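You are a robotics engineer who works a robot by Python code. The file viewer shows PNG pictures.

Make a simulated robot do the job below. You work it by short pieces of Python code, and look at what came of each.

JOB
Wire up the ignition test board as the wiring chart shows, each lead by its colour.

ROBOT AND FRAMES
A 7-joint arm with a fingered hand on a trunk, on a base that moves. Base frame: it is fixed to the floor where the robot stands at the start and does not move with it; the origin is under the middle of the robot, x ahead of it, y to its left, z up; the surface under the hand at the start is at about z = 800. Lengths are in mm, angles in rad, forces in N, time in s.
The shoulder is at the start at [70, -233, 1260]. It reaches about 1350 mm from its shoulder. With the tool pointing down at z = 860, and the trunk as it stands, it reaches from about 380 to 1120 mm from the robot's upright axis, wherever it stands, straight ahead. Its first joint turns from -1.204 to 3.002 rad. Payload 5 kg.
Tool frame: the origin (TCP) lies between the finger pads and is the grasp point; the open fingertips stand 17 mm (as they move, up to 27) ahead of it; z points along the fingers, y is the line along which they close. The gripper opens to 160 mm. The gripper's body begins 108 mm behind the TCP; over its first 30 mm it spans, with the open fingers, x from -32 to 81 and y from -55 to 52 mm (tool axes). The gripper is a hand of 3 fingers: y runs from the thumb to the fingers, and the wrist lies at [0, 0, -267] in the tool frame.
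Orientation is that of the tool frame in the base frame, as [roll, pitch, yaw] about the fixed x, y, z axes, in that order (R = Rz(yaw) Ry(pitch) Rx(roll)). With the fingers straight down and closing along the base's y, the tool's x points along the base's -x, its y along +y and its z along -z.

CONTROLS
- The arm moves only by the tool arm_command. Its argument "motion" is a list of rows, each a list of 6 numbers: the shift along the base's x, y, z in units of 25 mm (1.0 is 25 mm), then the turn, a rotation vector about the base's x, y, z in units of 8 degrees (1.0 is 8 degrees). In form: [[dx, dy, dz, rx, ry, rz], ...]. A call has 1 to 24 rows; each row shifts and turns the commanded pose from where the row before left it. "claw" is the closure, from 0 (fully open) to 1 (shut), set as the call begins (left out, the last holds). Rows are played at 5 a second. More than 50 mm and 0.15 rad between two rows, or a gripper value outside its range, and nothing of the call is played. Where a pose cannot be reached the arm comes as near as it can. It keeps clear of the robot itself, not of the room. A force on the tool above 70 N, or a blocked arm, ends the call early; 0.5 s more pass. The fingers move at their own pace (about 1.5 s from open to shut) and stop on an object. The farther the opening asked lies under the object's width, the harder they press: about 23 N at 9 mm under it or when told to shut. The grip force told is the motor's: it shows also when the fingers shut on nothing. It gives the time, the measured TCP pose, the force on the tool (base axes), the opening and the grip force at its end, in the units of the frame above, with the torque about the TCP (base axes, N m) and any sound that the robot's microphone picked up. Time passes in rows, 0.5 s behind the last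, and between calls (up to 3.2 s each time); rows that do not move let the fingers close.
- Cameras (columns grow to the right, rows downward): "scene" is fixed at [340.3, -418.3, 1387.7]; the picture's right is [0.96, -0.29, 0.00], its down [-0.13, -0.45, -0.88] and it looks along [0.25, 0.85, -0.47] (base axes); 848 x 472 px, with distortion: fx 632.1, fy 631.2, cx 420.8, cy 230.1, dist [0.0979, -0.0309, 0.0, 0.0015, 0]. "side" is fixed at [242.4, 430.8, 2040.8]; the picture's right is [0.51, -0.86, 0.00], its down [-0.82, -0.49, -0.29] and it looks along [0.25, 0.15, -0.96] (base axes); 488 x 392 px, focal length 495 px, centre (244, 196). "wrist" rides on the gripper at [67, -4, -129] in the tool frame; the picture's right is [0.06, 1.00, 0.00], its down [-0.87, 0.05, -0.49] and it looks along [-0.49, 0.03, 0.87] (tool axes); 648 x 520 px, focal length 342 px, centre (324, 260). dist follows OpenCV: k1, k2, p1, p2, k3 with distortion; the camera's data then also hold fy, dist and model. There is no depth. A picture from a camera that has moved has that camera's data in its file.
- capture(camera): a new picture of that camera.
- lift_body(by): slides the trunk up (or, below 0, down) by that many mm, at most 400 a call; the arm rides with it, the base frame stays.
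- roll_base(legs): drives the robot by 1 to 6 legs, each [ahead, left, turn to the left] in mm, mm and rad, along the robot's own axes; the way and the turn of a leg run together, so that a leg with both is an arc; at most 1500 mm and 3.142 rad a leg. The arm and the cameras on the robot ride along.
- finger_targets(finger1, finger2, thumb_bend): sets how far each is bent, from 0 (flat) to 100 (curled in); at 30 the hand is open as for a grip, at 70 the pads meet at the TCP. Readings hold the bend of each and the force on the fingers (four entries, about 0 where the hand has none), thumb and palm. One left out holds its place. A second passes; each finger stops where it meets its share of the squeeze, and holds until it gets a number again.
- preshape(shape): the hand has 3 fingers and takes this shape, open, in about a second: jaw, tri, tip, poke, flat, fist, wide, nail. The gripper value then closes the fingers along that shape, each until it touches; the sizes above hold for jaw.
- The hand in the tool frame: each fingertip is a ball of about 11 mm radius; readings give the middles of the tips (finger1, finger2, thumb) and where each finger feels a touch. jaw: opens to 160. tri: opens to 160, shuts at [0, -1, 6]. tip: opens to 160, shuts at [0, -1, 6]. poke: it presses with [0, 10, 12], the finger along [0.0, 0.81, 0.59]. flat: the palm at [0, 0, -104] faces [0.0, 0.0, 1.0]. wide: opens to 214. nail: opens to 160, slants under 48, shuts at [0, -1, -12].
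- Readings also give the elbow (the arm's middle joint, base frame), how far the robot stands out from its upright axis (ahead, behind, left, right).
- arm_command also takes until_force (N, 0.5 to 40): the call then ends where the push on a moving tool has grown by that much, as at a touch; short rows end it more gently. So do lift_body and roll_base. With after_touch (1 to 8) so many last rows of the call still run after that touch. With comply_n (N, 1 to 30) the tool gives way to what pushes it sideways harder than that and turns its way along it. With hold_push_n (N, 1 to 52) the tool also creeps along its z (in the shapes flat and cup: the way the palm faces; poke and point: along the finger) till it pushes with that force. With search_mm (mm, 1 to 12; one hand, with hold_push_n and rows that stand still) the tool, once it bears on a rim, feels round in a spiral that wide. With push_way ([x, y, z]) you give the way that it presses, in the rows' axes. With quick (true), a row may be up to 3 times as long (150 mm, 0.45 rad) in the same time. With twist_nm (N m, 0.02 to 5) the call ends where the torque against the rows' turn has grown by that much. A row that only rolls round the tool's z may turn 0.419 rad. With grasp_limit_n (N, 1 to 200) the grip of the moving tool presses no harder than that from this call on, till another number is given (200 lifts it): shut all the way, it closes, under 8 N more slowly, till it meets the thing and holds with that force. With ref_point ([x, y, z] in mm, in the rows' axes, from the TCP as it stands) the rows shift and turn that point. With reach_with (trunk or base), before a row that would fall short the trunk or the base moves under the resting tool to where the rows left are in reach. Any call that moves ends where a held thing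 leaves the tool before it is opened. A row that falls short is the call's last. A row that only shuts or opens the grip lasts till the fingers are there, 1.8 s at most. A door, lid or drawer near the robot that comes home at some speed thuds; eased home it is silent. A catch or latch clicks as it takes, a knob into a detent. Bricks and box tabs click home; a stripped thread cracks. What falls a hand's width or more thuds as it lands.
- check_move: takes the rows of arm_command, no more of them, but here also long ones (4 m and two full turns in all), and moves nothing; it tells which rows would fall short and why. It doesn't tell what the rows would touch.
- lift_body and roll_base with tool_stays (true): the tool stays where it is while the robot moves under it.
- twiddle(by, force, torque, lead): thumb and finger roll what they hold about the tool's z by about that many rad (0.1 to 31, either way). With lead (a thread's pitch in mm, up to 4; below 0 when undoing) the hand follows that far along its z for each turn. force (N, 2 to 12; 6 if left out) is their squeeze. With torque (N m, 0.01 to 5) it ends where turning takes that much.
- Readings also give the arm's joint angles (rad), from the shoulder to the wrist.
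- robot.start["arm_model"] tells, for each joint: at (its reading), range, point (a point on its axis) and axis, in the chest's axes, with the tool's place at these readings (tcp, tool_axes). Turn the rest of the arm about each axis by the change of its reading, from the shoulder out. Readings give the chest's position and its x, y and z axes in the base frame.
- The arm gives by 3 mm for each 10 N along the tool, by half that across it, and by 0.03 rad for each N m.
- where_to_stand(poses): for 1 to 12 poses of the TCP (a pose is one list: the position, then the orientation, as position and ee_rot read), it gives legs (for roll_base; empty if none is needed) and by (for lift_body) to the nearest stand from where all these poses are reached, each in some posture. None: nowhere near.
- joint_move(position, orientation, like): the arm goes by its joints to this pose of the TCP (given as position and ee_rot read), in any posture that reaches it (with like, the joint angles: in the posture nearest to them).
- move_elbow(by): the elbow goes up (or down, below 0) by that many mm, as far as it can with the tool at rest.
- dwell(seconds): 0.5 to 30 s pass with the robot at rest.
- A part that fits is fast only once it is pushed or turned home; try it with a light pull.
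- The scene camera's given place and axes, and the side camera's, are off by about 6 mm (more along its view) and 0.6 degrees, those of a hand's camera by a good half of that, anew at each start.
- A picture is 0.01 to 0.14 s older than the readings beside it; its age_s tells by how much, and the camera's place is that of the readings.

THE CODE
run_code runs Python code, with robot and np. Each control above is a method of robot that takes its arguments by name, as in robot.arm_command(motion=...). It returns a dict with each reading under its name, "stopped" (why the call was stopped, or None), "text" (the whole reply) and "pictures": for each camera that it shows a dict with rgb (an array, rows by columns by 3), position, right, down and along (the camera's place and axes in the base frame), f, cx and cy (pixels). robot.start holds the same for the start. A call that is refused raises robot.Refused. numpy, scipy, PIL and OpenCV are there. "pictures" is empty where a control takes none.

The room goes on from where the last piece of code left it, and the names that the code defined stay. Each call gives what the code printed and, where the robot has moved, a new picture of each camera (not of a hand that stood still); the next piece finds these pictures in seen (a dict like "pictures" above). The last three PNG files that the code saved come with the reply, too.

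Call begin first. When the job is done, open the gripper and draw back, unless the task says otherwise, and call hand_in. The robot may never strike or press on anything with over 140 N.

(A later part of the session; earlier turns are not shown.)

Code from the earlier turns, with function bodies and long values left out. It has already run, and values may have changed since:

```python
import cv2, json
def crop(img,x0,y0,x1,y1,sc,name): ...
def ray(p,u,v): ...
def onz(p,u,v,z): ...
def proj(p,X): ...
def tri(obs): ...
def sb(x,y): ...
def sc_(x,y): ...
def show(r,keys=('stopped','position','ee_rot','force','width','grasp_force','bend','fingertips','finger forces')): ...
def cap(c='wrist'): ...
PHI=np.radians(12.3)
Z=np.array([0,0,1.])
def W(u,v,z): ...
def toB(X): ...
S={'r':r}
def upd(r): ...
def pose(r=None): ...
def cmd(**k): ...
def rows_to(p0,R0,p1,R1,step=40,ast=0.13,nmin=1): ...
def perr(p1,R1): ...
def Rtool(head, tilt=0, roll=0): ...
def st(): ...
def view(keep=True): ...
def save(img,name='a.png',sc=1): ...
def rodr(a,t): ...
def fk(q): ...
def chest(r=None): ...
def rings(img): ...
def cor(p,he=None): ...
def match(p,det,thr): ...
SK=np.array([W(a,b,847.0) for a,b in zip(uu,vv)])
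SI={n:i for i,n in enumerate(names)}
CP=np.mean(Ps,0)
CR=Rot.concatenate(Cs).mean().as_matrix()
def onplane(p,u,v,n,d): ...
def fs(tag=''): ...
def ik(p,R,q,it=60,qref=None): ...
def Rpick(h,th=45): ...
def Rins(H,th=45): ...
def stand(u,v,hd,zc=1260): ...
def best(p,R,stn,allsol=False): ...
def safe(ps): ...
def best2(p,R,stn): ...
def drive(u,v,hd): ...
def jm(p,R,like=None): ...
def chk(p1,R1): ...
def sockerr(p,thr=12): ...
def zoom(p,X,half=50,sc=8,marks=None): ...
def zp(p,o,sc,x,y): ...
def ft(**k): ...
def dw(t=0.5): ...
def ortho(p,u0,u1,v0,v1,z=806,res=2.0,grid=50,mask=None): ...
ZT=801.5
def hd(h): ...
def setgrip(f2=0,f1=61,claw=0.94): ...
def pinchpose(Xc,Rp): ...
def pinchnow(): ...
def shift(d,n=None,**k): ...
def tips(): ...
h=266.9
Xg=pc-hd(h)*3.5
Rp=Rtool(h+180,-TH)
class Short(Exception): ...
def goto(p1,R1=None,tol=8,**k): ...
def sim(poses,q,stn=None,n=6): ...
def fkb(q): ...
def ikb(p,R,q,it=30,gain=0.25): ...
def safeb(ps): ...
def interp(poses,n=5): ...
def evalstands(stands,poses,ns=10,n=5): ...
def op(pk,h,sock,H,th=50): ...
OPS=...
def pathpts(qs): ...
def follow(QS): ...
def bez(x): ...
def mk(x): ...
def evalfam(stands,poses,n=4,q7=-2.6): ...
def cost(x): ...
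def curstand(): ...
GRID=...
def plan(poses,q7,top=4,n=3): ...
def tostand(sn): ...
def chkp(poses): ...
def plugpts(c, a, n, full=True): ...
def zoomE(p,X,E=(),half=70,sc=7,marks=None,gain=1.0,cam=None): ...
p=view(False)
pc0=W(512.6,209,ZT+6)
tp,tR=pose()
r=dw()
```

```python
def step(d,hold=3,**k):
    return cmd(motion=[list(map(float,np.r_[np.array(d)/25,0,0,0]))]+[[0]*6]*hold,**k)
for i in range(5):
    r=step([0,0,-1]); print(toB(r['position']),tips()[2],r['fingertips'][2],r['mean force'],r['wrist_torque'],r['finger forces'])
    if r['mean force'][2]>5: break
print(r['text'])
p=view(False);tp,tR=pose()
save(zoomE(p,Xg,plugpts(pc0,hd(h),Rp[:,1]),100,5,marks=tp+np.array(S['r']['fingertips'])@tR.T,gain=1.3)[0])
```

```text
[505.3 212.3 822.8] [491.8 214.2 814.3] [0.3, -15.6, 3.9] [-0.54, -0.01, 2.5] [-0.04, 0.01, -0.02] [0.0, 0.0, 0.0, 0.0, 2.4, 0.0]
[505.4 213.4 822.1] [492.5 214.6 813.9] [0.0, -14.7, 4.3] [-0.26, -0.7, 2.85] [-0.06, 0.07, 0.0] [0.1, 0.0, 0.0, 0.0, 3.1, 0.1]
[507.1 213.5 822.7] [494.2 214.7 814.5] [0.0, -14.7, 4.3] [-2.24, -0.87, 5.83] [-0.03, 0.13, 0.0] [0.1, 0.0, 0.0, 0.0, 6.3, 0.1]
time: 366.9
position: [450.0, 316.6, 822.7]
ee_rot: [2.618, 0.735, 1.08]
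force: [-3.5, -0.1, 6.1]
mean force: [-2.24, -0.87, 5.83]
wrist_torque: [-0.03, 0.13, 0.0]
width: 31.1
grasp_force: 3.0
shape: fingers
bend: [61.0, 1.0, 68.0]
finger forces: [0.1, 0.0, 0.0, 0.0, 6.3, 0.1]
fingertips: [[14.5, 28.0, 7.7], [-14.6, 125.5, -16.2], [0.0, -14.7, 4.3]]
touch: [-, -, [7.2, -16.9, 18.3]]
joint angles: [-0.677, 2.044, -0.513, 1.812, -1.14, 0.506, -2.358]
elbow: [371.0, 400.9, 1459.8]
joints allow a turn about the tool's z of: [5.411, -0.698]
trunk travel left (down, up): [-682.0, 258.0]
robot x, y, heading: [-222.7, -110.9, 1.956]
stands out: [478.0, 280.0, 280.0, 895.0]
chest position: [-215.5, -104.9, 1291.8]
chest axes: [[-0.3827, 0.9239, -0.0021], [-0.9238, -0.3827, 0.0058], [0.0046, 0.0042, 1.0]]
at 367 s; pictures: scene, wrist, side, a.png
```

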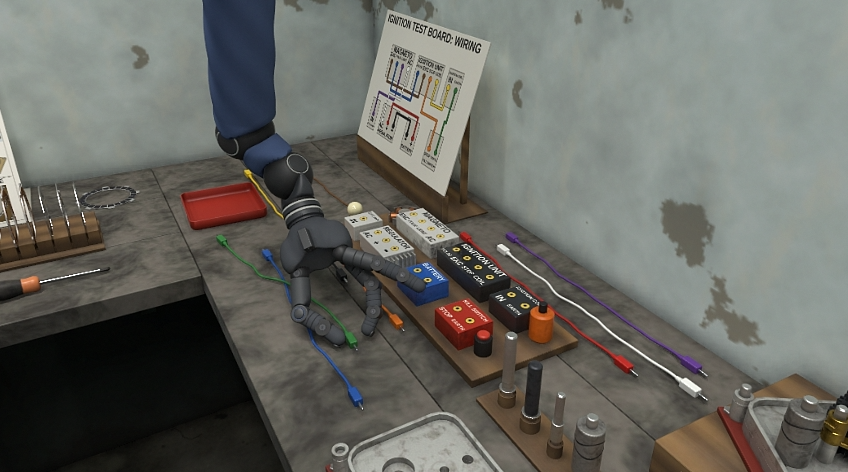

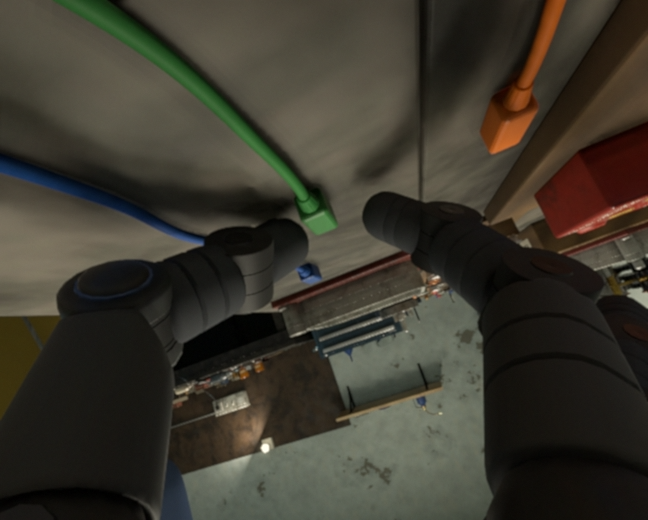

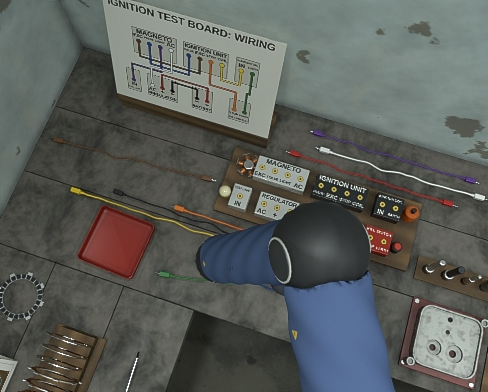

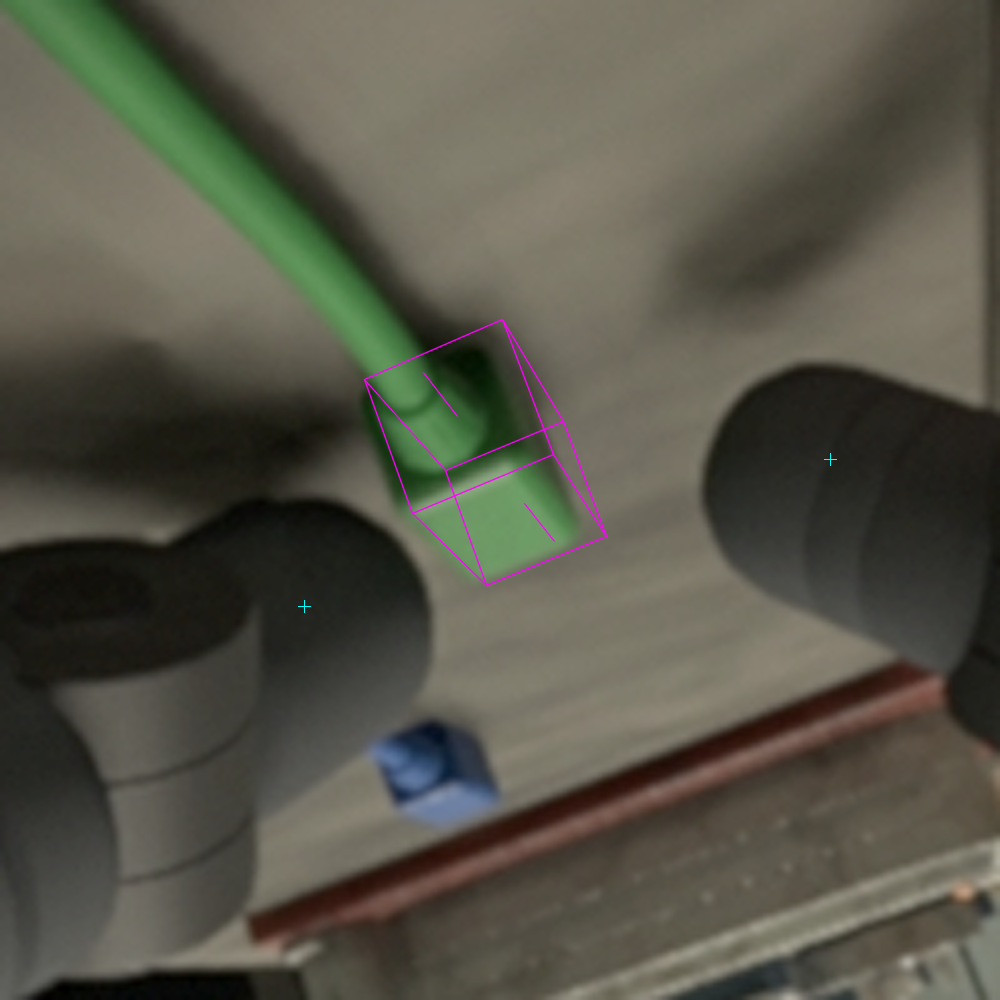

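```python
r=step([0,0,2.2]); print(r['mean force'],tips()[2])
r=step(Rp[:,1]*4.0); print(r['mean force'],tips()[2])
ims=[]
def snap(X=None,E=(),half=70,sc=4,gain=1.4):
    p=view(False);tp,tR=pose()
    return zoomE(p,pinchnow()[0] if X is None else X,E,half,sc,marks=tp+np.array(S['r']['fingertips'])@tR.T,gain=gain)[0]
ims.append(snap())
ft(finger1=66); fs(); ims.append(snap())
ft(finger1=76); r=dw(); fs(); print(r['mean force'],r.get('touch')); ims.append(snap())
save(np.hstack(ims))
```

```text
[0.09, -0.3, 0.26] [494.1 212.7 813. ]
[-0.68, 0.07, 2.18] [496.1 212.9 814.3]
 [66.0, 1.0, 67.0] [[15.0, 18.5, 5.6], [-14.6, 125.5, -16.2], [0.0, -15.7, 5.3]] [0.0, 0.1, 0.0, 0.0, 2.1, 0.0] 23.3 0.6
 [73.0, 1.0, 67.0] [[15.2, 6.1, 1.3], [-14.6, 125.5, -16.2], [0.3, -18.1, 5.6]] [6.9, 0.0, 0.0, 0.0, 10.3, 0.2] 14.3 8.8
[1.59, -0.7, 5.52] [[10.8, 0.0, 9.2], None, [6.8, -15.0, 11.6]]
at 371 s; pictures: scene, wrist, side, a.png
```

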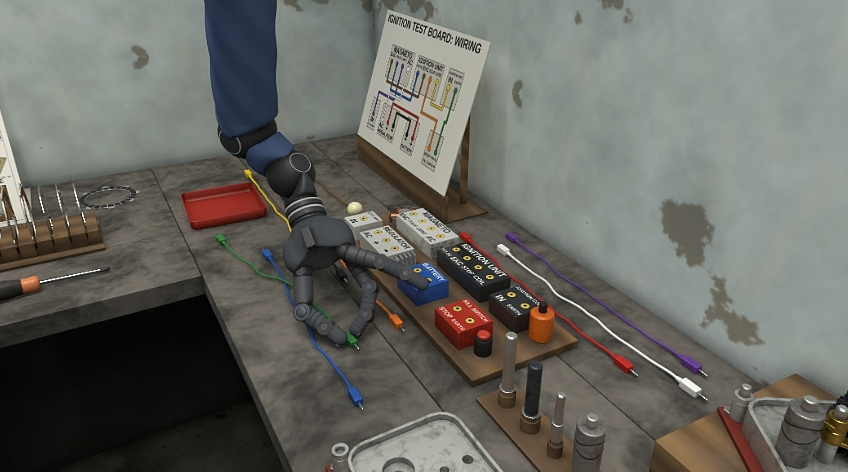

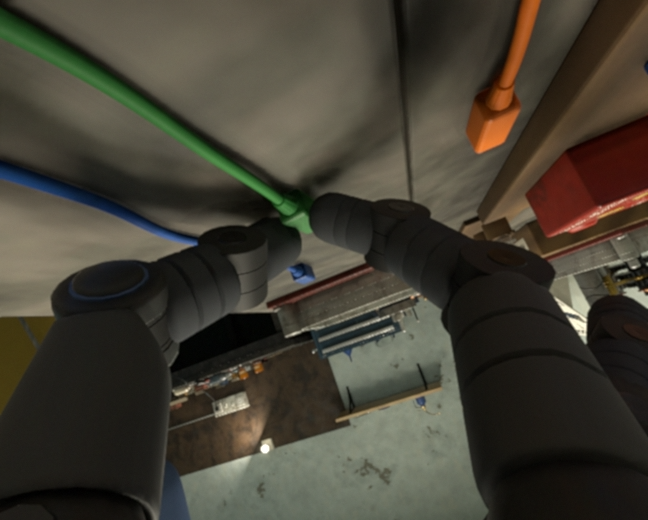

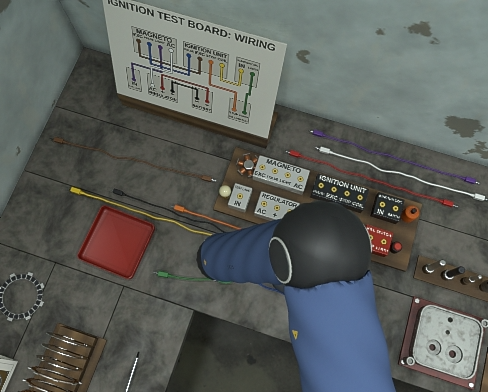

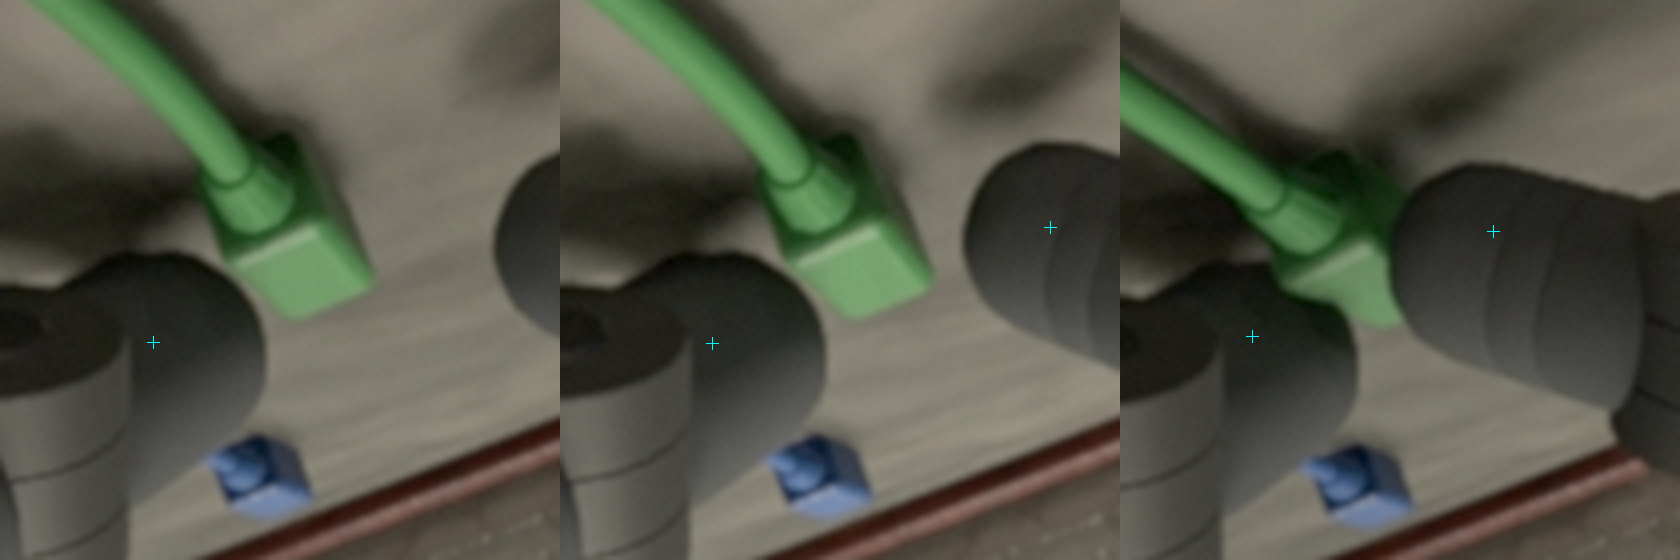

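```python
ims=[]
for dz in (3,5,8):
    r=step([0,0,dz]); fs(); print(r['mean force'],r.get('touch'),r['stopped']); ims.append(snap())
save(np.hstack(ims))
```

```text
[74.0, 1.0, 67.0] [[14.5, 2.1, -0.4], [-14.6, 125.5, -16.2], [0.6, -20.2, 6.0]] [4.6, 0.0, 0.0, 0.0, 3.6, 0.0] 13.4 4.4
[0.69, -0.21, 2.21] [[12.4, -2.6, 9.1], None, [6.5, -13.5, 7.4]] None
 [77.0, 1.0, 68.0] [[15.0, -4.0, -4.4], [-14.6, 125.5, -16.2], [-0.2, -17.5, 4.6]] [2.5, 0.0, 0.0, 0.0, 2.2, 0.0] 6.8 2.7
[0.54, 0.0, 1.98] [[16.4, -10.2, 5.1], None, [8.1, -16.5, 9.9]] None
 [77.0, 1.0, 68.0] [[15.1, -5.3, -3.9], [-14.6, 125.5, -16.2], [-0.2, -17.5, 4.6]] [0.1, 0.1, 0.0, 0.0, 0.0, 0.0] 6.6 0.0
[0.67, -0.6, 0.81] None stopped in row 3: the held thing left the tool; the commanded pose is now the measured one
at 374 s; pictures: scene, wrist, side, a.png
```

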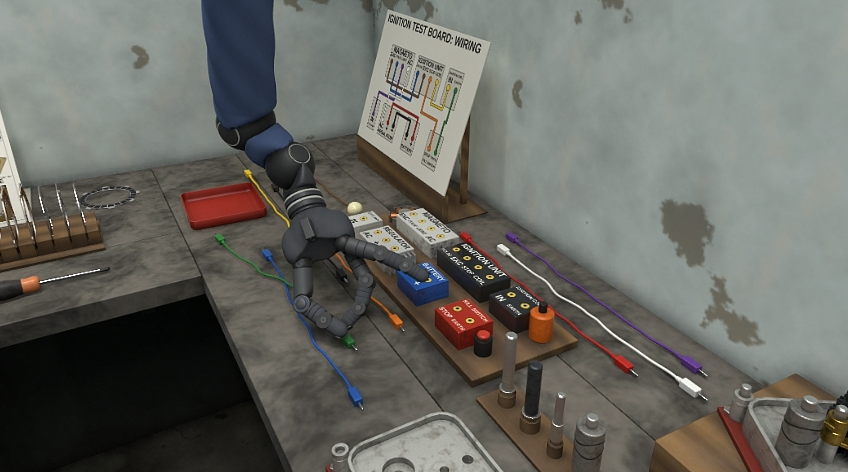

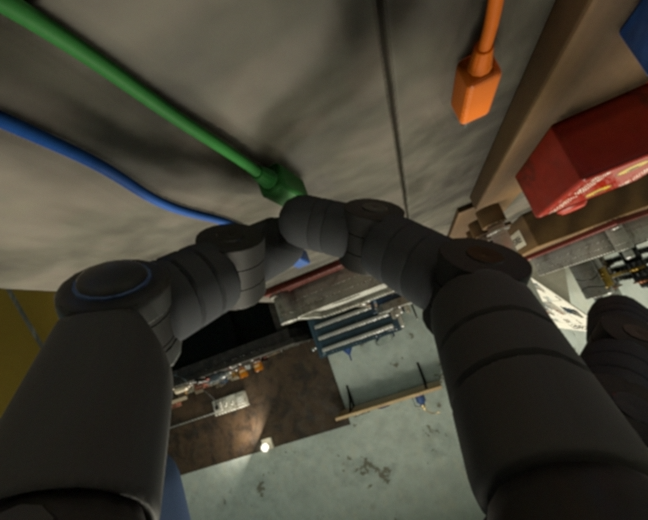

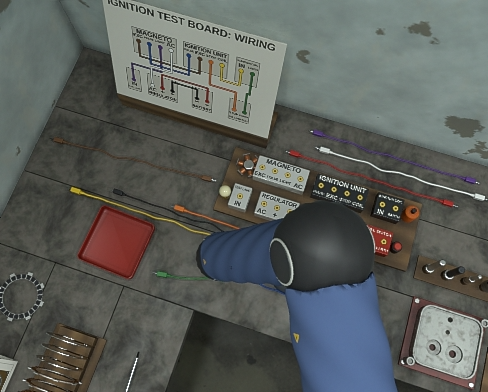

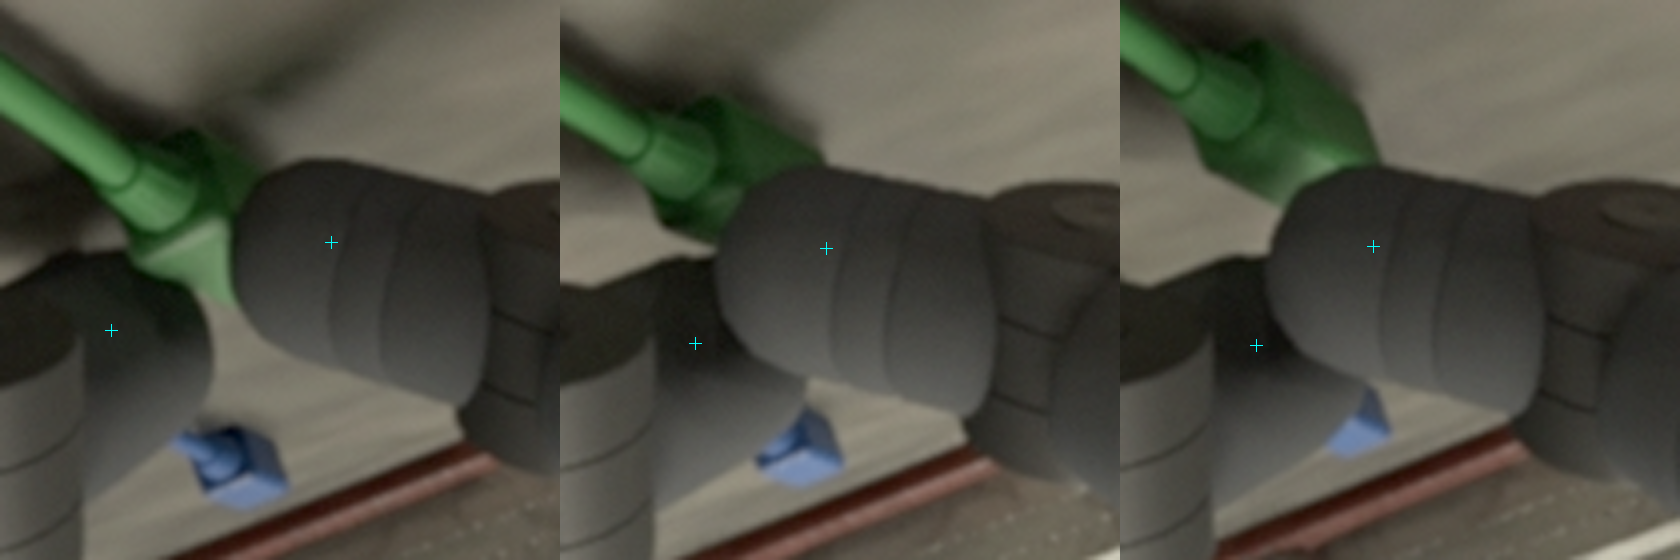

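```python
from scipy.optimize import minimize
from scipy.spatial import ConvexHull
HW=5.75;HL=12.5
def boxverts(c,a,n,ch=0.6):
    m=np.cross(a,n);P_=[]
    for i in(-1,1):
        for j in(-1,1):
            for k in(-1,1):
                for e in np.eye(3): P_.append(c+a*i*(HL-ch*(1-e[0]))+n*j*(HW-ch*(1-e[1]))+m*k*(HW-ch*(1-e[2])))
    return np.array(P_)
TT=np.linspace(0,2*np.pi,12,endpoint=False)[:,None]
def cone(c,a,n,s0,r0,s1,r1):
    m=np.cross(a,n);d=np.cos(TT)*n+np.sin(TT)*m;return np.vstack([c+a*s0+d*r0,c+a*s1+d*r1])
def sdf(px,G_):
    eq=ConvexHull(px).equations;return (G_@eq[:,:2].T+eq[:,2]).max(1)
def plugsd(q,c,a,n,G_):
    return np.minimum(sdf(proj(q,boxverts(c,a,n)),G_),sdf(proj(q,cone(c,a,n,-HL,3.5,-HL-9.5,2.6)),G_))
def feats(img):
    f=img.astype(float)+8;return np.stack([np.log(f[...,0]/f[...,1]),np.log(f[...,2]/f[...,1]),np.log(f.mean(-1))],-1)
def llr(F,fg,bg):
    def ll(X):
        from scipy.cluster.vq import kmeans2
        w=np.array([1,1,0.25]);cen,lab=kmeans2(X*w,3,seed=0,minit='++');o=[]
        for k in range(3):
            Y=X[lab==k]
            if len(Y)<4: continue
            C=np.cov(Y.T)+np.diag([.03,.03,.1])**2;d=F-Y.mean(0)
            o.append(-.5*np.einsum('ni,ij,nj->n',d,np.linalg.inv(C),d)-.5*np.log(np.linalg.det(C))+np.log(len(Y)/len(X)))
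        return np.max(o,0)
    return ll(F[fg])-ll(F[bg])
def fitplug(p,model,x0,steps,prior=None,dont=None,rounds=3,cam=None):
    q=cam or cor(p);x=np.array(x0,float);steps=np.array(steps,float)
    for rd in range(rounds):
        c,a,n=model(x);px=proj(q,np.vstack([boxverts(c,a,n),c-a*23]));ppm=q['f']/((c-q['position'])@q['along'])
        lo=np.maximum(px.min(0)-9*ppm,0).astype(int);hi=np.minimum(px.max(0)+9*ppm,p['rgb'].shape[1::-1]).astype(int)
        xs,ys=np.meshgrid(np.arange(lo[0],hi[0]),np.arange(lo[1],hi[1]));G_=np.stack([xs.ravel(),ys.ravel()],1).astype(float)
        col=p['rgb'][ys,xs].reshape(-1,3).astype(float);F=feats(col);sd=plugsd(q,c,a,n,G_)/ppm
        use=np.ones(len(G_),bool) if dont is None else ~dont(G_)
        cab=sdf(proj(q,cone(c,a,n,-HL-9,4,-HL-24,8)),G_)<0
        mg=[2.5,1.3,0.9,0.9][min(rd,3)]
        sc=np.tanh(llr(F,use&(sd<-mg*0.8),use&(sd>mg)&~cab)/3)*use
        sc[cab&(sd>0)&(sc>0)]=0
        def f(y):
            xx=x+y*steps;s_=plugsd(q,*model(xx),G_)
            return -(sc*np.clip(0.5-s_/1.5,0,1)).sum()/ppm**2+(prior(xx) if prior else 0)
        so=minimize(f,np.zeros(len(x)),method='Nelder-Mead',options=dict(initial_simplex=np.vstack([np.zeros(len(x)),np.eye(len(x))*[2,1,.5,.5][min(rd,3)]]),xatol=0.03,fatol=0.05,maxfev=400))
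        x=x+so.x*steps
    sd=plugsd(q,*model(x),G_)
    return x,float((sc[(sd<-1)&use]>0).mean()),float((sc[(sd>1)&(sd<3*ppm)&use]>0).mean())
def flat(z0=ZT): return lambda x:(W(x[0],x[1],z0+5.8),hd(x[2]),hd(x[2]+90))
def lookat(u,v,head,hgt=60,z0=ZT,tilt=0):
    R=Rtool(head,tilt);X=W(u,v,z0);d=R@(CR@np.array([0,(120-260)/342,1]))
    campos=X-d*((hgt+127)/-d[2]);return campos-R@CP,R
ft(finger1=60)
goto(pose()[0]+Z*70)
goto(*lookat(512,209,60,70,tilt=-10)); st(); p=view(False)
x,qi,qo=fitplug(p,flat(),[512,209,267],[1,1,5]);print(x,qi,qo)
save(np.hstack([zoomE(p,flat()(x)[0],plugpts(*flat()(x)),60,7)[0],ortho(p,470,554,167,251,ZT+11.5,10,10)]))
```

```text
tcpB [499.6 187.2 882.3] zB [-0.09, -0.15, -0.99] xB [0.49, 0.85, -0.17] F [0.0, -0.1, 0.3] w 34.5 g 0.2 q [0.119, 2.304, -1.375, 2.143, -0.391, 0.293, -2.382] elb [ 417.6   94.7 1641.1] None
[505.8 210.8 276.4] 1.0 0.05934065934065934
at 380 s; pictures: scene, wrist, side, a.png
```

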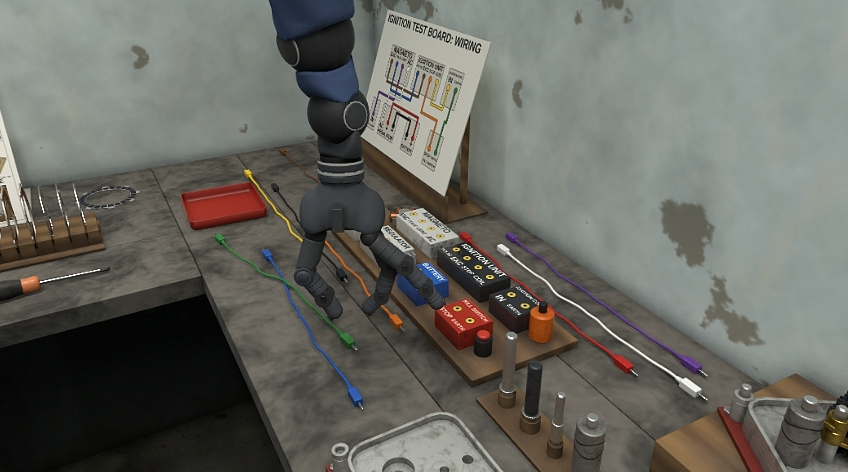

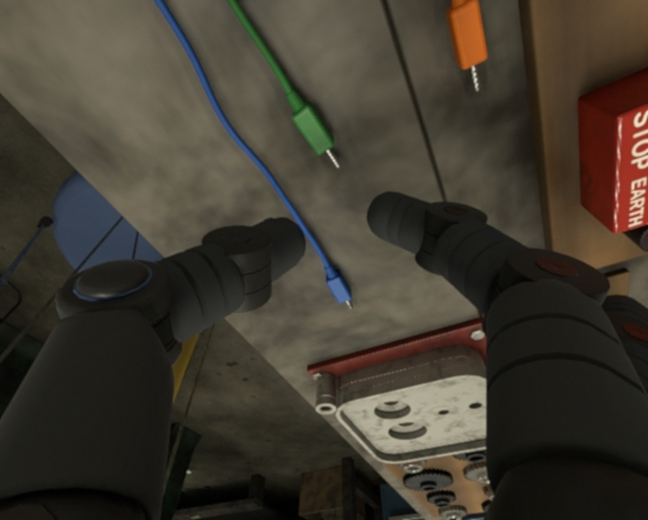

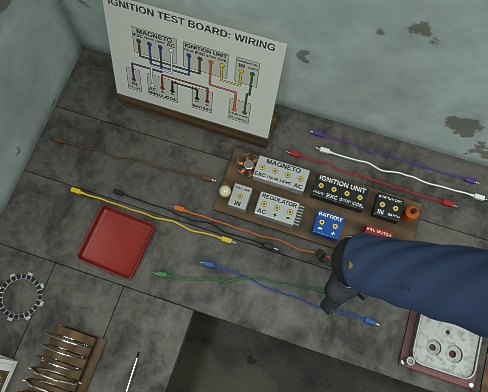

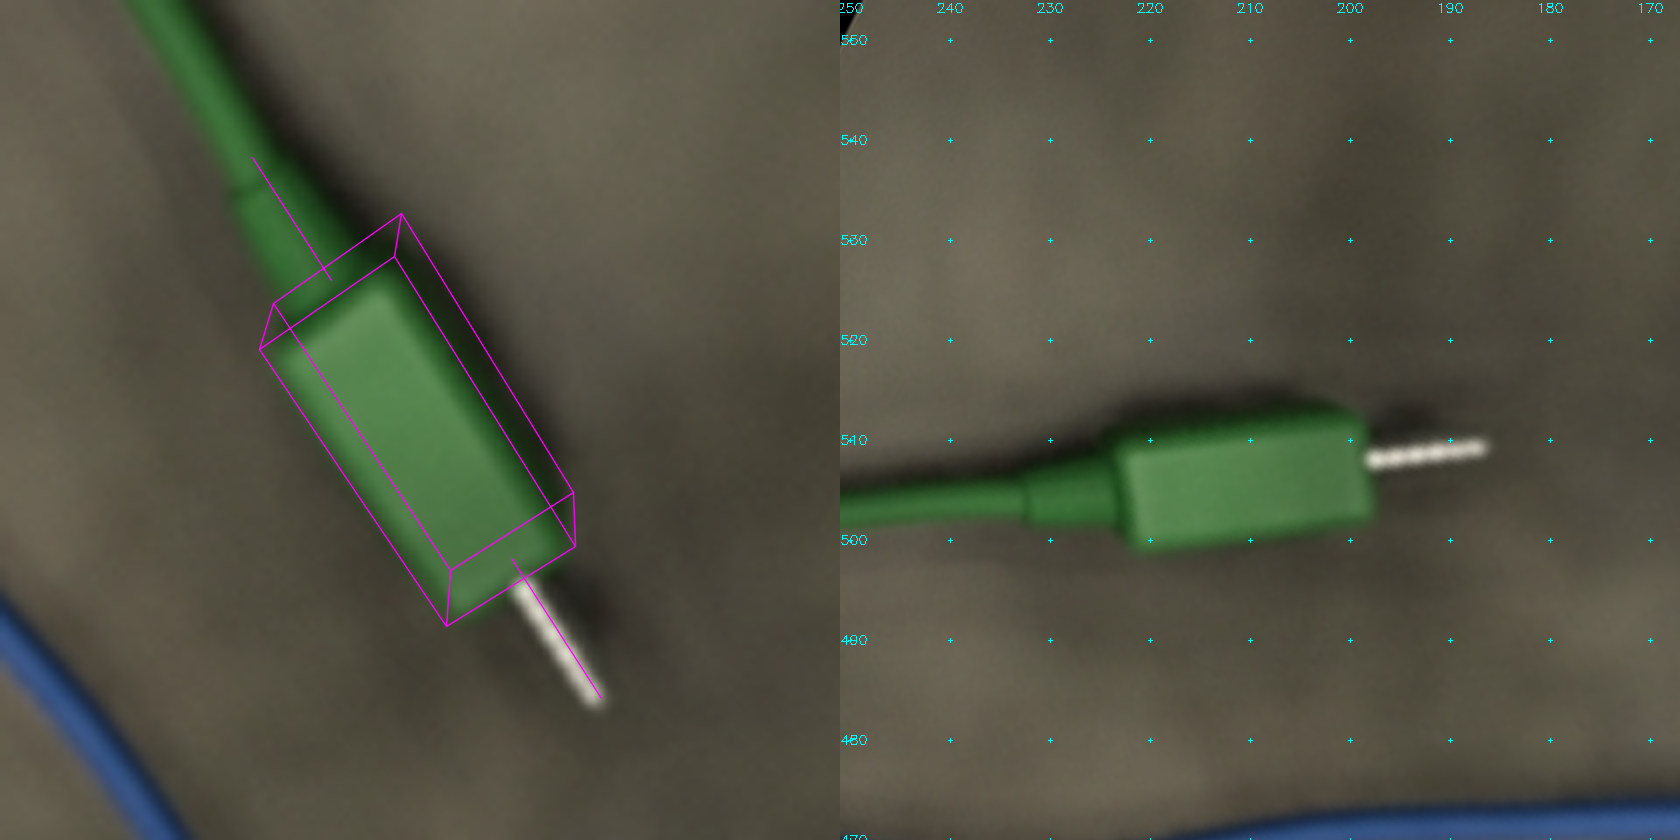

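```python
goto(pose()[0]+Z*60)
for sh in ['flat','poke','fist','jaw']:
    upd(robot.preshape(shape=sh)); dw(1); fs(sh)
    for c_ in [0.5,0.8,1.0]:
        cmd(motion=[[0]*6]*7,claw=c_); fs('  %s %s'%(c_,S['r']['shape']))
upd(robot.preshape(shape='tip')); cmd(motion=[[0]*6]*9,claw=1.0); fs('tip shut')
ft(finger1=60,finger2=0); dw(2); fs()
ft(finger1=70); dw(); fs()
ft(finger1=60); dw(); fs()
```

```text
flat [53.0, 54.0, 19.0] [[14.9, 35.5, 18.8], [-15.8, 34.2, 19.6], [-0.4, 27.9, 0.6]] [0.0, 0.0, 0.0, 0.0, 0.1, 0.0] 0.3 0.1
  0.5 flat [53.0, 54.0, 19.0] [[15.2, 34.0, 19.7], [-16.1, 33.1, 19.7], [-0.4, 27.9, 0.6]] [0.0, 0.0, 0.1, 0.1, 0.1, 0.0] 0.3 0.0
  0.8 flat [53.0, 54.0, 19.0] [[15.2, 34.0, 19.7], [-16.1, 33.1, 19.7], [-0.4, 27.9, 0.6]] [0.1, 0.0, 0.0, 0.1, 0.0, 0.0] 0.3 0.0
  1.0 flat [53.0, 54.0, 19.0] [[15.2, 34.0, 19.7], [-16.1, 33.1, 19.7], [-0.4, 27.9, 0.6]] [0.0, 0.1, 0.0, 0.0, 0.0, 0.0] 0.3 0.1
poke [72.0, 72.0, 100.0] [[14.8, 22.7, -21.8], [-14.8, 22.2, -22.0], [0.1, 31.8, -18.9]] [0.0, 0.1, 0.0, 0.1, 0.1, 0.0] 0.3 0.0
  0.5 poke [72.0, 72.0, 100.0] [[14.8, 22.7, -21.8], [-14.8, 22.2, -22.0], [0.1, 31.8, -18.9]] [0.0, 0.1, 0.0, 0.0, 0.1, 0.1] 0.3 0.0
  0.8 poke [72.0, 72.0, 100.0] [[14.8, 22.7, -21.8], [-14.8, 22.2, -22.0], [0.1, 31.8, -18.9]] [0.0, 0.0, 0.0, 0.0, 0.0, 0.1] 0.3 0.0
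  1.0 poke [72.0, 72.0, 100.0] [[14.8, 22.7, -21.8], [-14.8, 22.2, -22.0], [0.1, 31.8, -18.9]] [0.0, 0.0, 0.0, 0.1, 0.0, 0.0] 0.3 0.1
fist [92.0, 91.0, 76.0] [[14.9, -40.4, -24.4], [-15.5, -40.0, -24.0], [0.3, 2.2, -9.3]] [0.0, 0.1, 0.0, 0.0, 0.0, 0.1] 0.3 0.1
  0.5 fist [93.0, 93.0, 73.0] [[14.6, -43.0, -26.1], [-15.4, -41.7, -26.6], [-0.8, 0.6, -8.4]] [0.1, 0.0, 0.0, 0.0, 0.0, 0.0] 0.3 0.0
  0.8 fist [93.0, 93.0, 73.0] [[14.9, -42.9, -27.3], [-14.8, -41.9, -26.1], [0.1, -0.8, -7.6]] [0.0, 0.1, 0.0, 0.1, 0.1, 0.0] 0.3 0.1
  1.0 fist [93.0, 93.0, 72.0] [[15.2, -44.0, -28.4], [-15.2, -42.9, -27.8], [0.4, -0.8, -7.1]] [0.0, 0.1, 0.1, 0.0, 0.0, 0.1] 0.3 0.1
jaw [86.0, 86.0, 34.0] [[15.7, -32.3, -12.6], [-15.7, -32.0, -13.1], [0.4, -4.5, 10.5]] [0.0, 0.0, 0.0, 0.0, 0.0, 0.1] 0.3 0.0
  0.5 jaw [88.0, 88.0, 84.0] [[14.9, -26.2, -23.2], [-14.5, -25.1, -22.8], [0.6, 5.4, -2.8]] [0.0, 0.1, 0.1, 0.0, 0.1, 0.0] 0.3 0.2
  0.8 jaw [88.0, 88.0, 83.0] [[15.2, -27.5, -22.6], [-15.1, -27.1, -23.3], [-0.4, 4.9, -2.2]] [0.0, 0.0, 0.1, 0.0, 0.0, 0.0] 0.3 0.1
  1.0 jaw [87.0, 87.0, 88.0] [[14.3, -28.7, -19.2], [-15.1, -27.1, -19.2], [-0.3, 4.0, 2.6]] [0.0, 0.0, 0.1, 0.0, 0.0, 0.0] 0.3 23.7
tip shut [88.0, 87.0, 86.0] [[14.7, -31.0, -17.7], [-14.8, -30.5, -18.5], [-0.1, 0.9, 3.1]] [0.0, 0.0, 0.1, 0.0, 0.0, 0.0] 0.3 22.6
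 [89.0, 89.0, 84.0] [[15.7, -33.6, -19.5], [-15.2, -32.1, -19.2], [-0.4, -0.1, 2.3]] [0.0, 0.0, 0.1, 0.1, 0.0, 0.1] 27.7 0.1
 [89.0, 89.0, 84.0] [[15.7, -33.6, -19.5], [-15.2, -32.1, -19.2], [-0.4, -0.1, 2.3]] [0.0, 0.1, 0.1, 0.0, 0.0, 0.0] 27.7 0.0
 [89.0, 89.0, 84.0] [[15.7, -33.6, -19.5], [-15.2, -32.1, -19.2], [-0.4, -0.1, 2.3]] [0.0, 0.1, 0.0, 0.0, 0.1, 0.0] 27.9 0.1
at 466 s; pictures: scene, wrist, side
```

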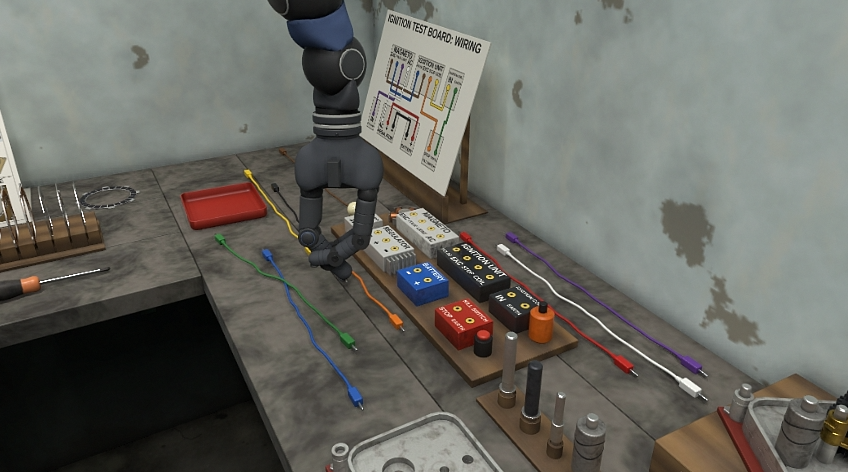

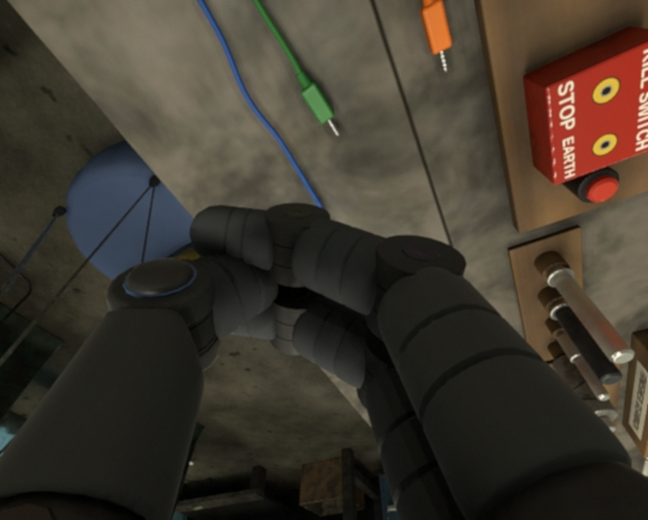

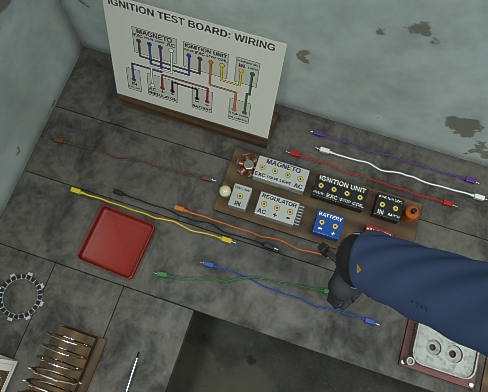

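```python
ft(finger1=100,finger2=100); dw(2); fs('curl')
ft(thumb_bend=20); dw(2); fs('thumb')
ft(thumb_bend=20); dw(2); fs('thumb')
```

```text
curl [89.0, 89.0, 87.0] [[14.5, -26.9, -24.3], [-15.1, -27.7, -23.6], [-0.5, 6.1, 0.3]] [0.0, 0.0, 0.1, 0.0, 0.0, 0.0] 29.0 0.0
thumb [88.0, 88.0, 93.0] [[15.3, -25.7, -20.5], [-15.1, -24.8, -22.1], [-0.6, 6.1, 5.2]] [0.0, 0.0, 0.1, 0.1, 0.0, 0.1] 29.2 0.1
thumb [88.0, 88.0, 92.0] [[14.9, -26.2, -23.4], [-15.6, -26.2, -22.2], [0.2, 6.4, 2.8]] [0.1, 0.0, 0.0, 0.0, 0.1, 0.0] 29.1 0.2
at 475 s; pictures: scene, wrist, side
```

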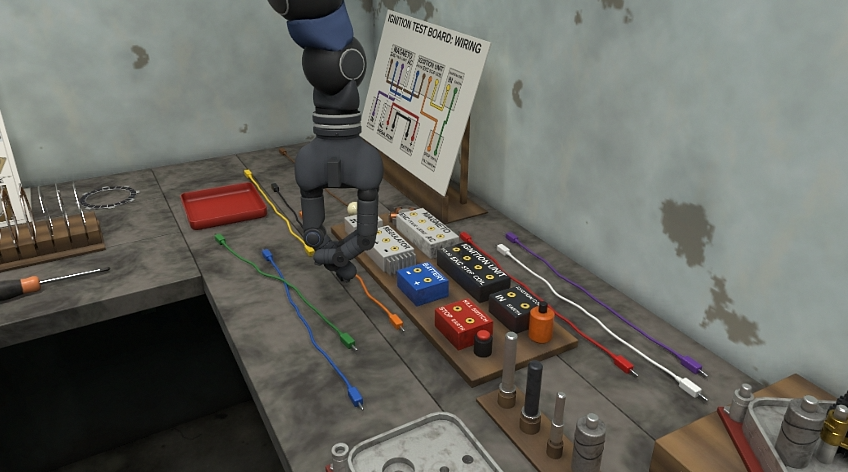

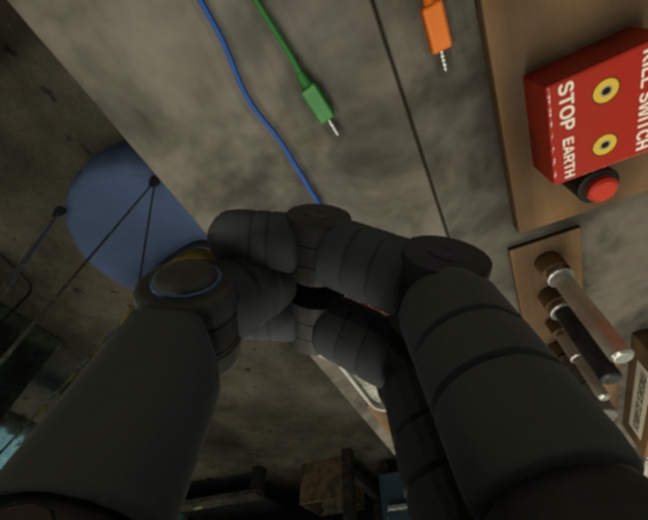

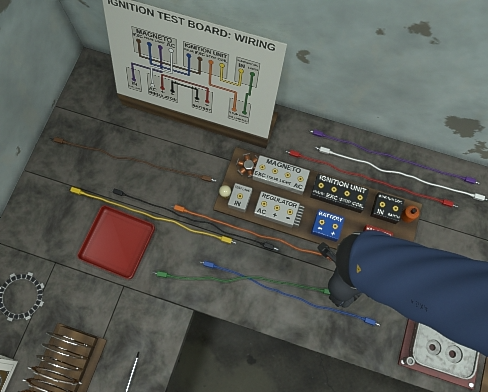

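```python
upd(robot.preshape(shape='wide')); fs('wide'); dw(3); fs()
cmd(motion=[[0]*6]*15,claw=0.0); fs('claw0')
print(S['r']['text'])
```

```text
wide [85.0, 86.0, 95.0] [[14.9, -27.8, -14.0], [-15.8, -26.7, -15.4], [-0.3, 2.2, 6.6]] [0.0, 0.1, 0.1, 0.0, 0.0, 0.0] 0.2 0.0
 [85.0, 85.0, 34.0] [[14.5, -27.5, -13.1], [-15.0, -27.2, -12.4], [-0.1, -0.1, 7.9]] [0.0, 0.0, 0.0, 0.1, 0.0, 0.1] 0.2 0.0
claw0 [85.0, 85.0, 34.0] [[14.5, -27.5, -13.1], [-15.0, -27.2, -12.4], [-0.1, 0.5, 7.5]] [0.0, 0.0, 0.0, 0.0, 0.0, 0.1] 70.3 0.1
time: 482.9
position: [448.0, 291.8, 943.3]
ee_rot: [-3.139, 0.169, 1.263]
force: [-0.2, -0.1, -0.4]
mean force: [-0.19, 0.02, -0.04]
wrist_torque: [0.0, 0.0, -0.02]
width: 70.3
grasp_force: 0.1
shape: wide
bend: [85.0, 85.0, 34.0]
finger forces: [0.0, 0.0, 0.0, 0.0, 0.0, 0.1]
fingertips: [[14.5, -27.5, -13.1], [-15.0, -27.2, -12.4], [-0.1, 0.5, 7.5]]
joint angles: [0.124, 2.414, -1.351, 2.166, -0.405, 0.386, -2.388]
elbow: [356.5, 160.5, 1686.2]
joints allow a turn about the tool's z of: [5.585, -0.698]
trunk travel left (down, up): [-682.0, 258.0]
robot x, y, heading: [-222.7, -110.9, 1.956]
stands out: [280.0, 280.0, 280.0, 850.0]
chest position: [-214.1, -107.0, 1292.0]
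chest axes: [[-0.3826, 0.9239, -0.0007], [-0.9239, -0.3826, 0.006], [0.0053, 0.0029, 1.0]]
at 483 s; pictures: scene, wrist, side
```

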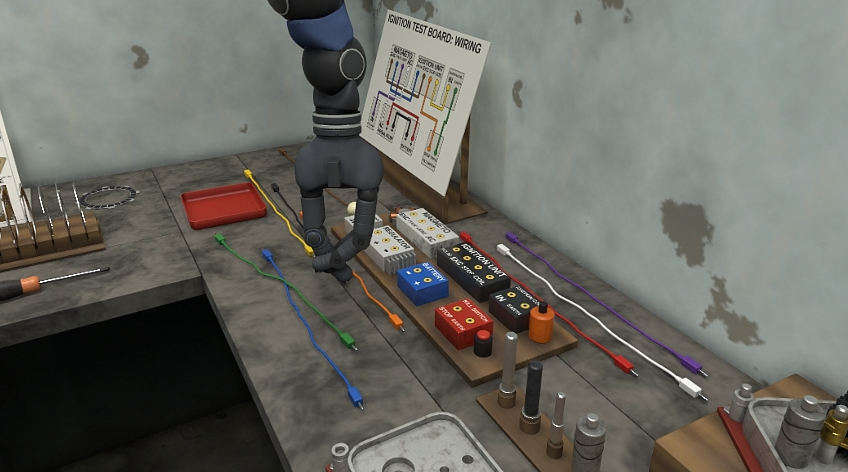

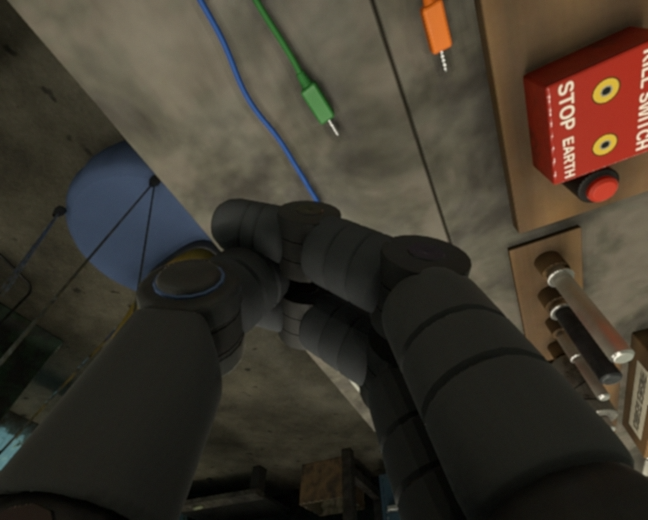

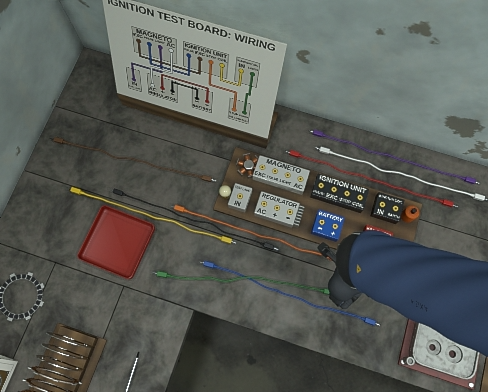

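```python
def stuck(): t=S['r']['fingertips']; return t[0][1]<t[2][1]+5 or t[1][1]<t[2][1]+5
dw(15); fs('wide15')
for sh in ['nail','jaw','flat']:
    if not stuck(): break
    upd(robot.preshape(shape=sh)); fs(sh); cmd(motion=[[0]*6]*10,claw=0.0); fs(); dw(10); fs()
```

```text
wide15 [85.0, 85.0, 34.0] [[14.1, -27.9, -11.6], [-15.1, -27.8, -12.4], [-0.4, 0.9, 6.0]] [0.1, 0.0, 0.1, 0.0, 0.0, 0.1] 69.8 0.1
nail [85.0, 85.0, 34.0] [[14.1, -27.9, -11.6], [-15.1, -27.8, -12.4], [-0.1, -3.2, 9.3]] [0.0, 0.0, 0.1, 0.0, 0.0, 0.0] 72.0 0.1
 [85.0, 85.0, 34.0] [[14.1, -27.9, -11.6], [-15.1, -27.8, -12.4], [-0.1, -3.2, 9.3]] [0.0, 0.0, 0.0, 0.0, 0.1, 0.0] 71.9 0.0
 [85.0, 85.0, 33.0] [[14.1, -27.9, -11.6], [-15.1, -27.8, -12.4], [-0.1, -3.2, 9.3]] [0.1, 0.1, 0.0, 0.1, 0.0, 0.1] 71.8 0.0
jaw [85.0, 85.0, 34.0] [[15.3, -27.6, -11.1], [-15.1, -27.8, -12.4], [-0.1, -3.2, 9.3]] [0.1, 0.1, 0.0, 0.1, 0.0, 0.0] 0.0 0.0
 [85.0, 85.0, 33.0] [[15.3, -27.6, -11.1], [-15.1, -27.8, -12.4], [-0.1, -3.2, 9.3]] [0.0, 0.0, 0.0, 0.0, 0.0, 0.0] 0.0 0.0
 [85.0, 85.0, 34.0] [[15.3, -27.6, -11.1], [-15.1, -27.8, -12.4], [-0.1, -3.2, 9.3]] [0.1, 0.0, 0.0, 0.1, 0.1, 0.0] 0.0 0.1
flat [80.0, 80.0, 19.0] [[15.1, -23.7, 0.4], [-14.9, -23.8, 0.6], [-0.5, -1.8, 14.1]] [0.0, 0.1, 0.0, 0.1, 0.1, 0.0] 152.2 0.0
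 [80.0, 79.0, 19.0] [[15.4, -23.1, 0.3], [-15.8, -21.9, 2.1], [-0.5, -1.8, 14.1]] [0.0, 0.1, 0.1, 0.0, 0.1, 0.0] 152.2 0.1
 [79.0, 79.0, 19.0] [[14.6, -22.1, 2.2], [-15.4, -21.1, 2.5], [0.0, -1.7, 14.2]] [0.1, 0.0, 0.0, 0.1, 0.0, 0.0] 152.2 0.1
at 541 s; pictures: scene, wrist, side
```

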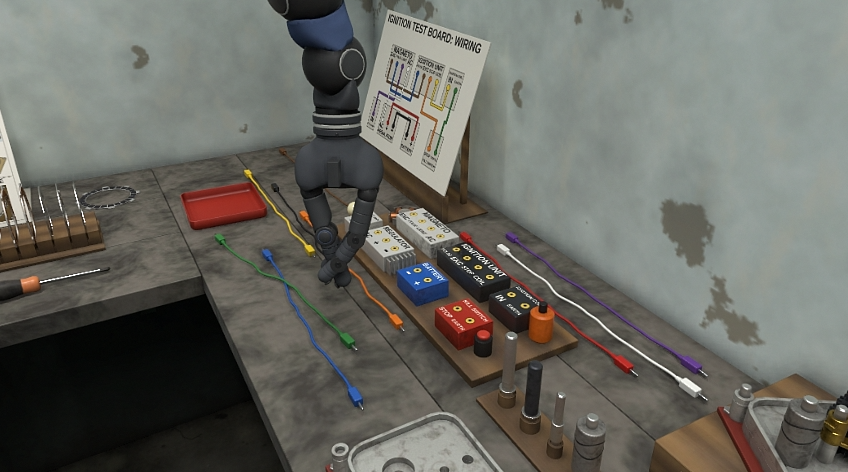

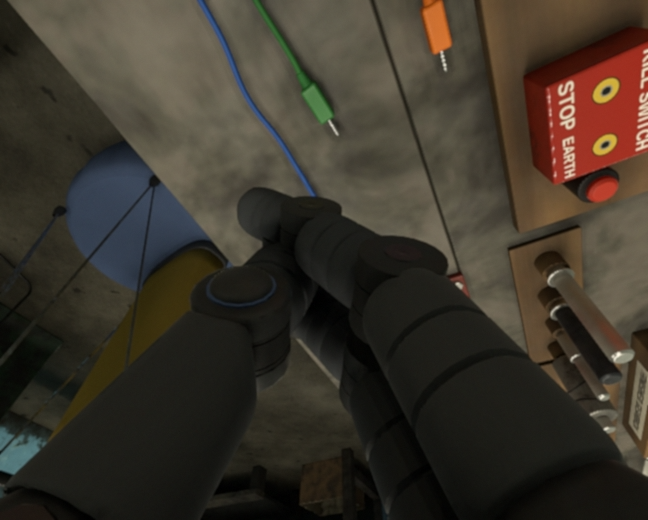

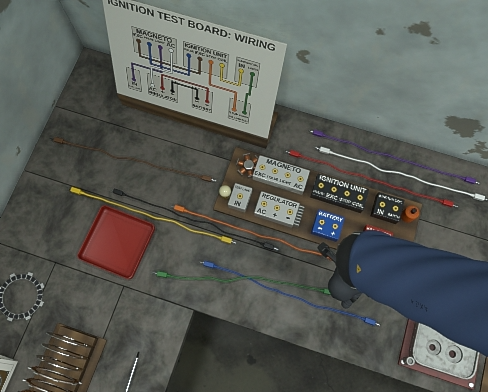

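```python
for i in range(6):
    for sh in ['wide','flat']:
        if not stuck(): break
        upd(robot.preshape(shape=sh)); dw(2); fs(sh)
```

```text
wide [80.0, 9.0, 79.0] [[14.7, -18.7, -2.0], [-14.9, 117.0, -11.6], [0.1, -5.9, 5.2]] [0.1, 0.0, 0.0, 0.1, 0.1, 0.0] 41.0 0.0
flat [71.0, 58.0, 19.0] [[14.6, 0.8, 12.2], [-15.0, 24.3, 19.4], [0.2, 17.2, 6.7]] [0.1, 0.0, 0.0, 0.1, 0.1, 0.0] 152.2 0.1
wide [8.0, 8.0, 0.0] [[14.9, 118.8, -12.0], [-15.2, 118.7, -11.3], [-0.3, -119.2, -14.4]] [0.0, 0.0, 0.1, 0.1, 0.0, 0.1] 213.8 0.0
at 550 s; pictures: scene, wrist, side
```

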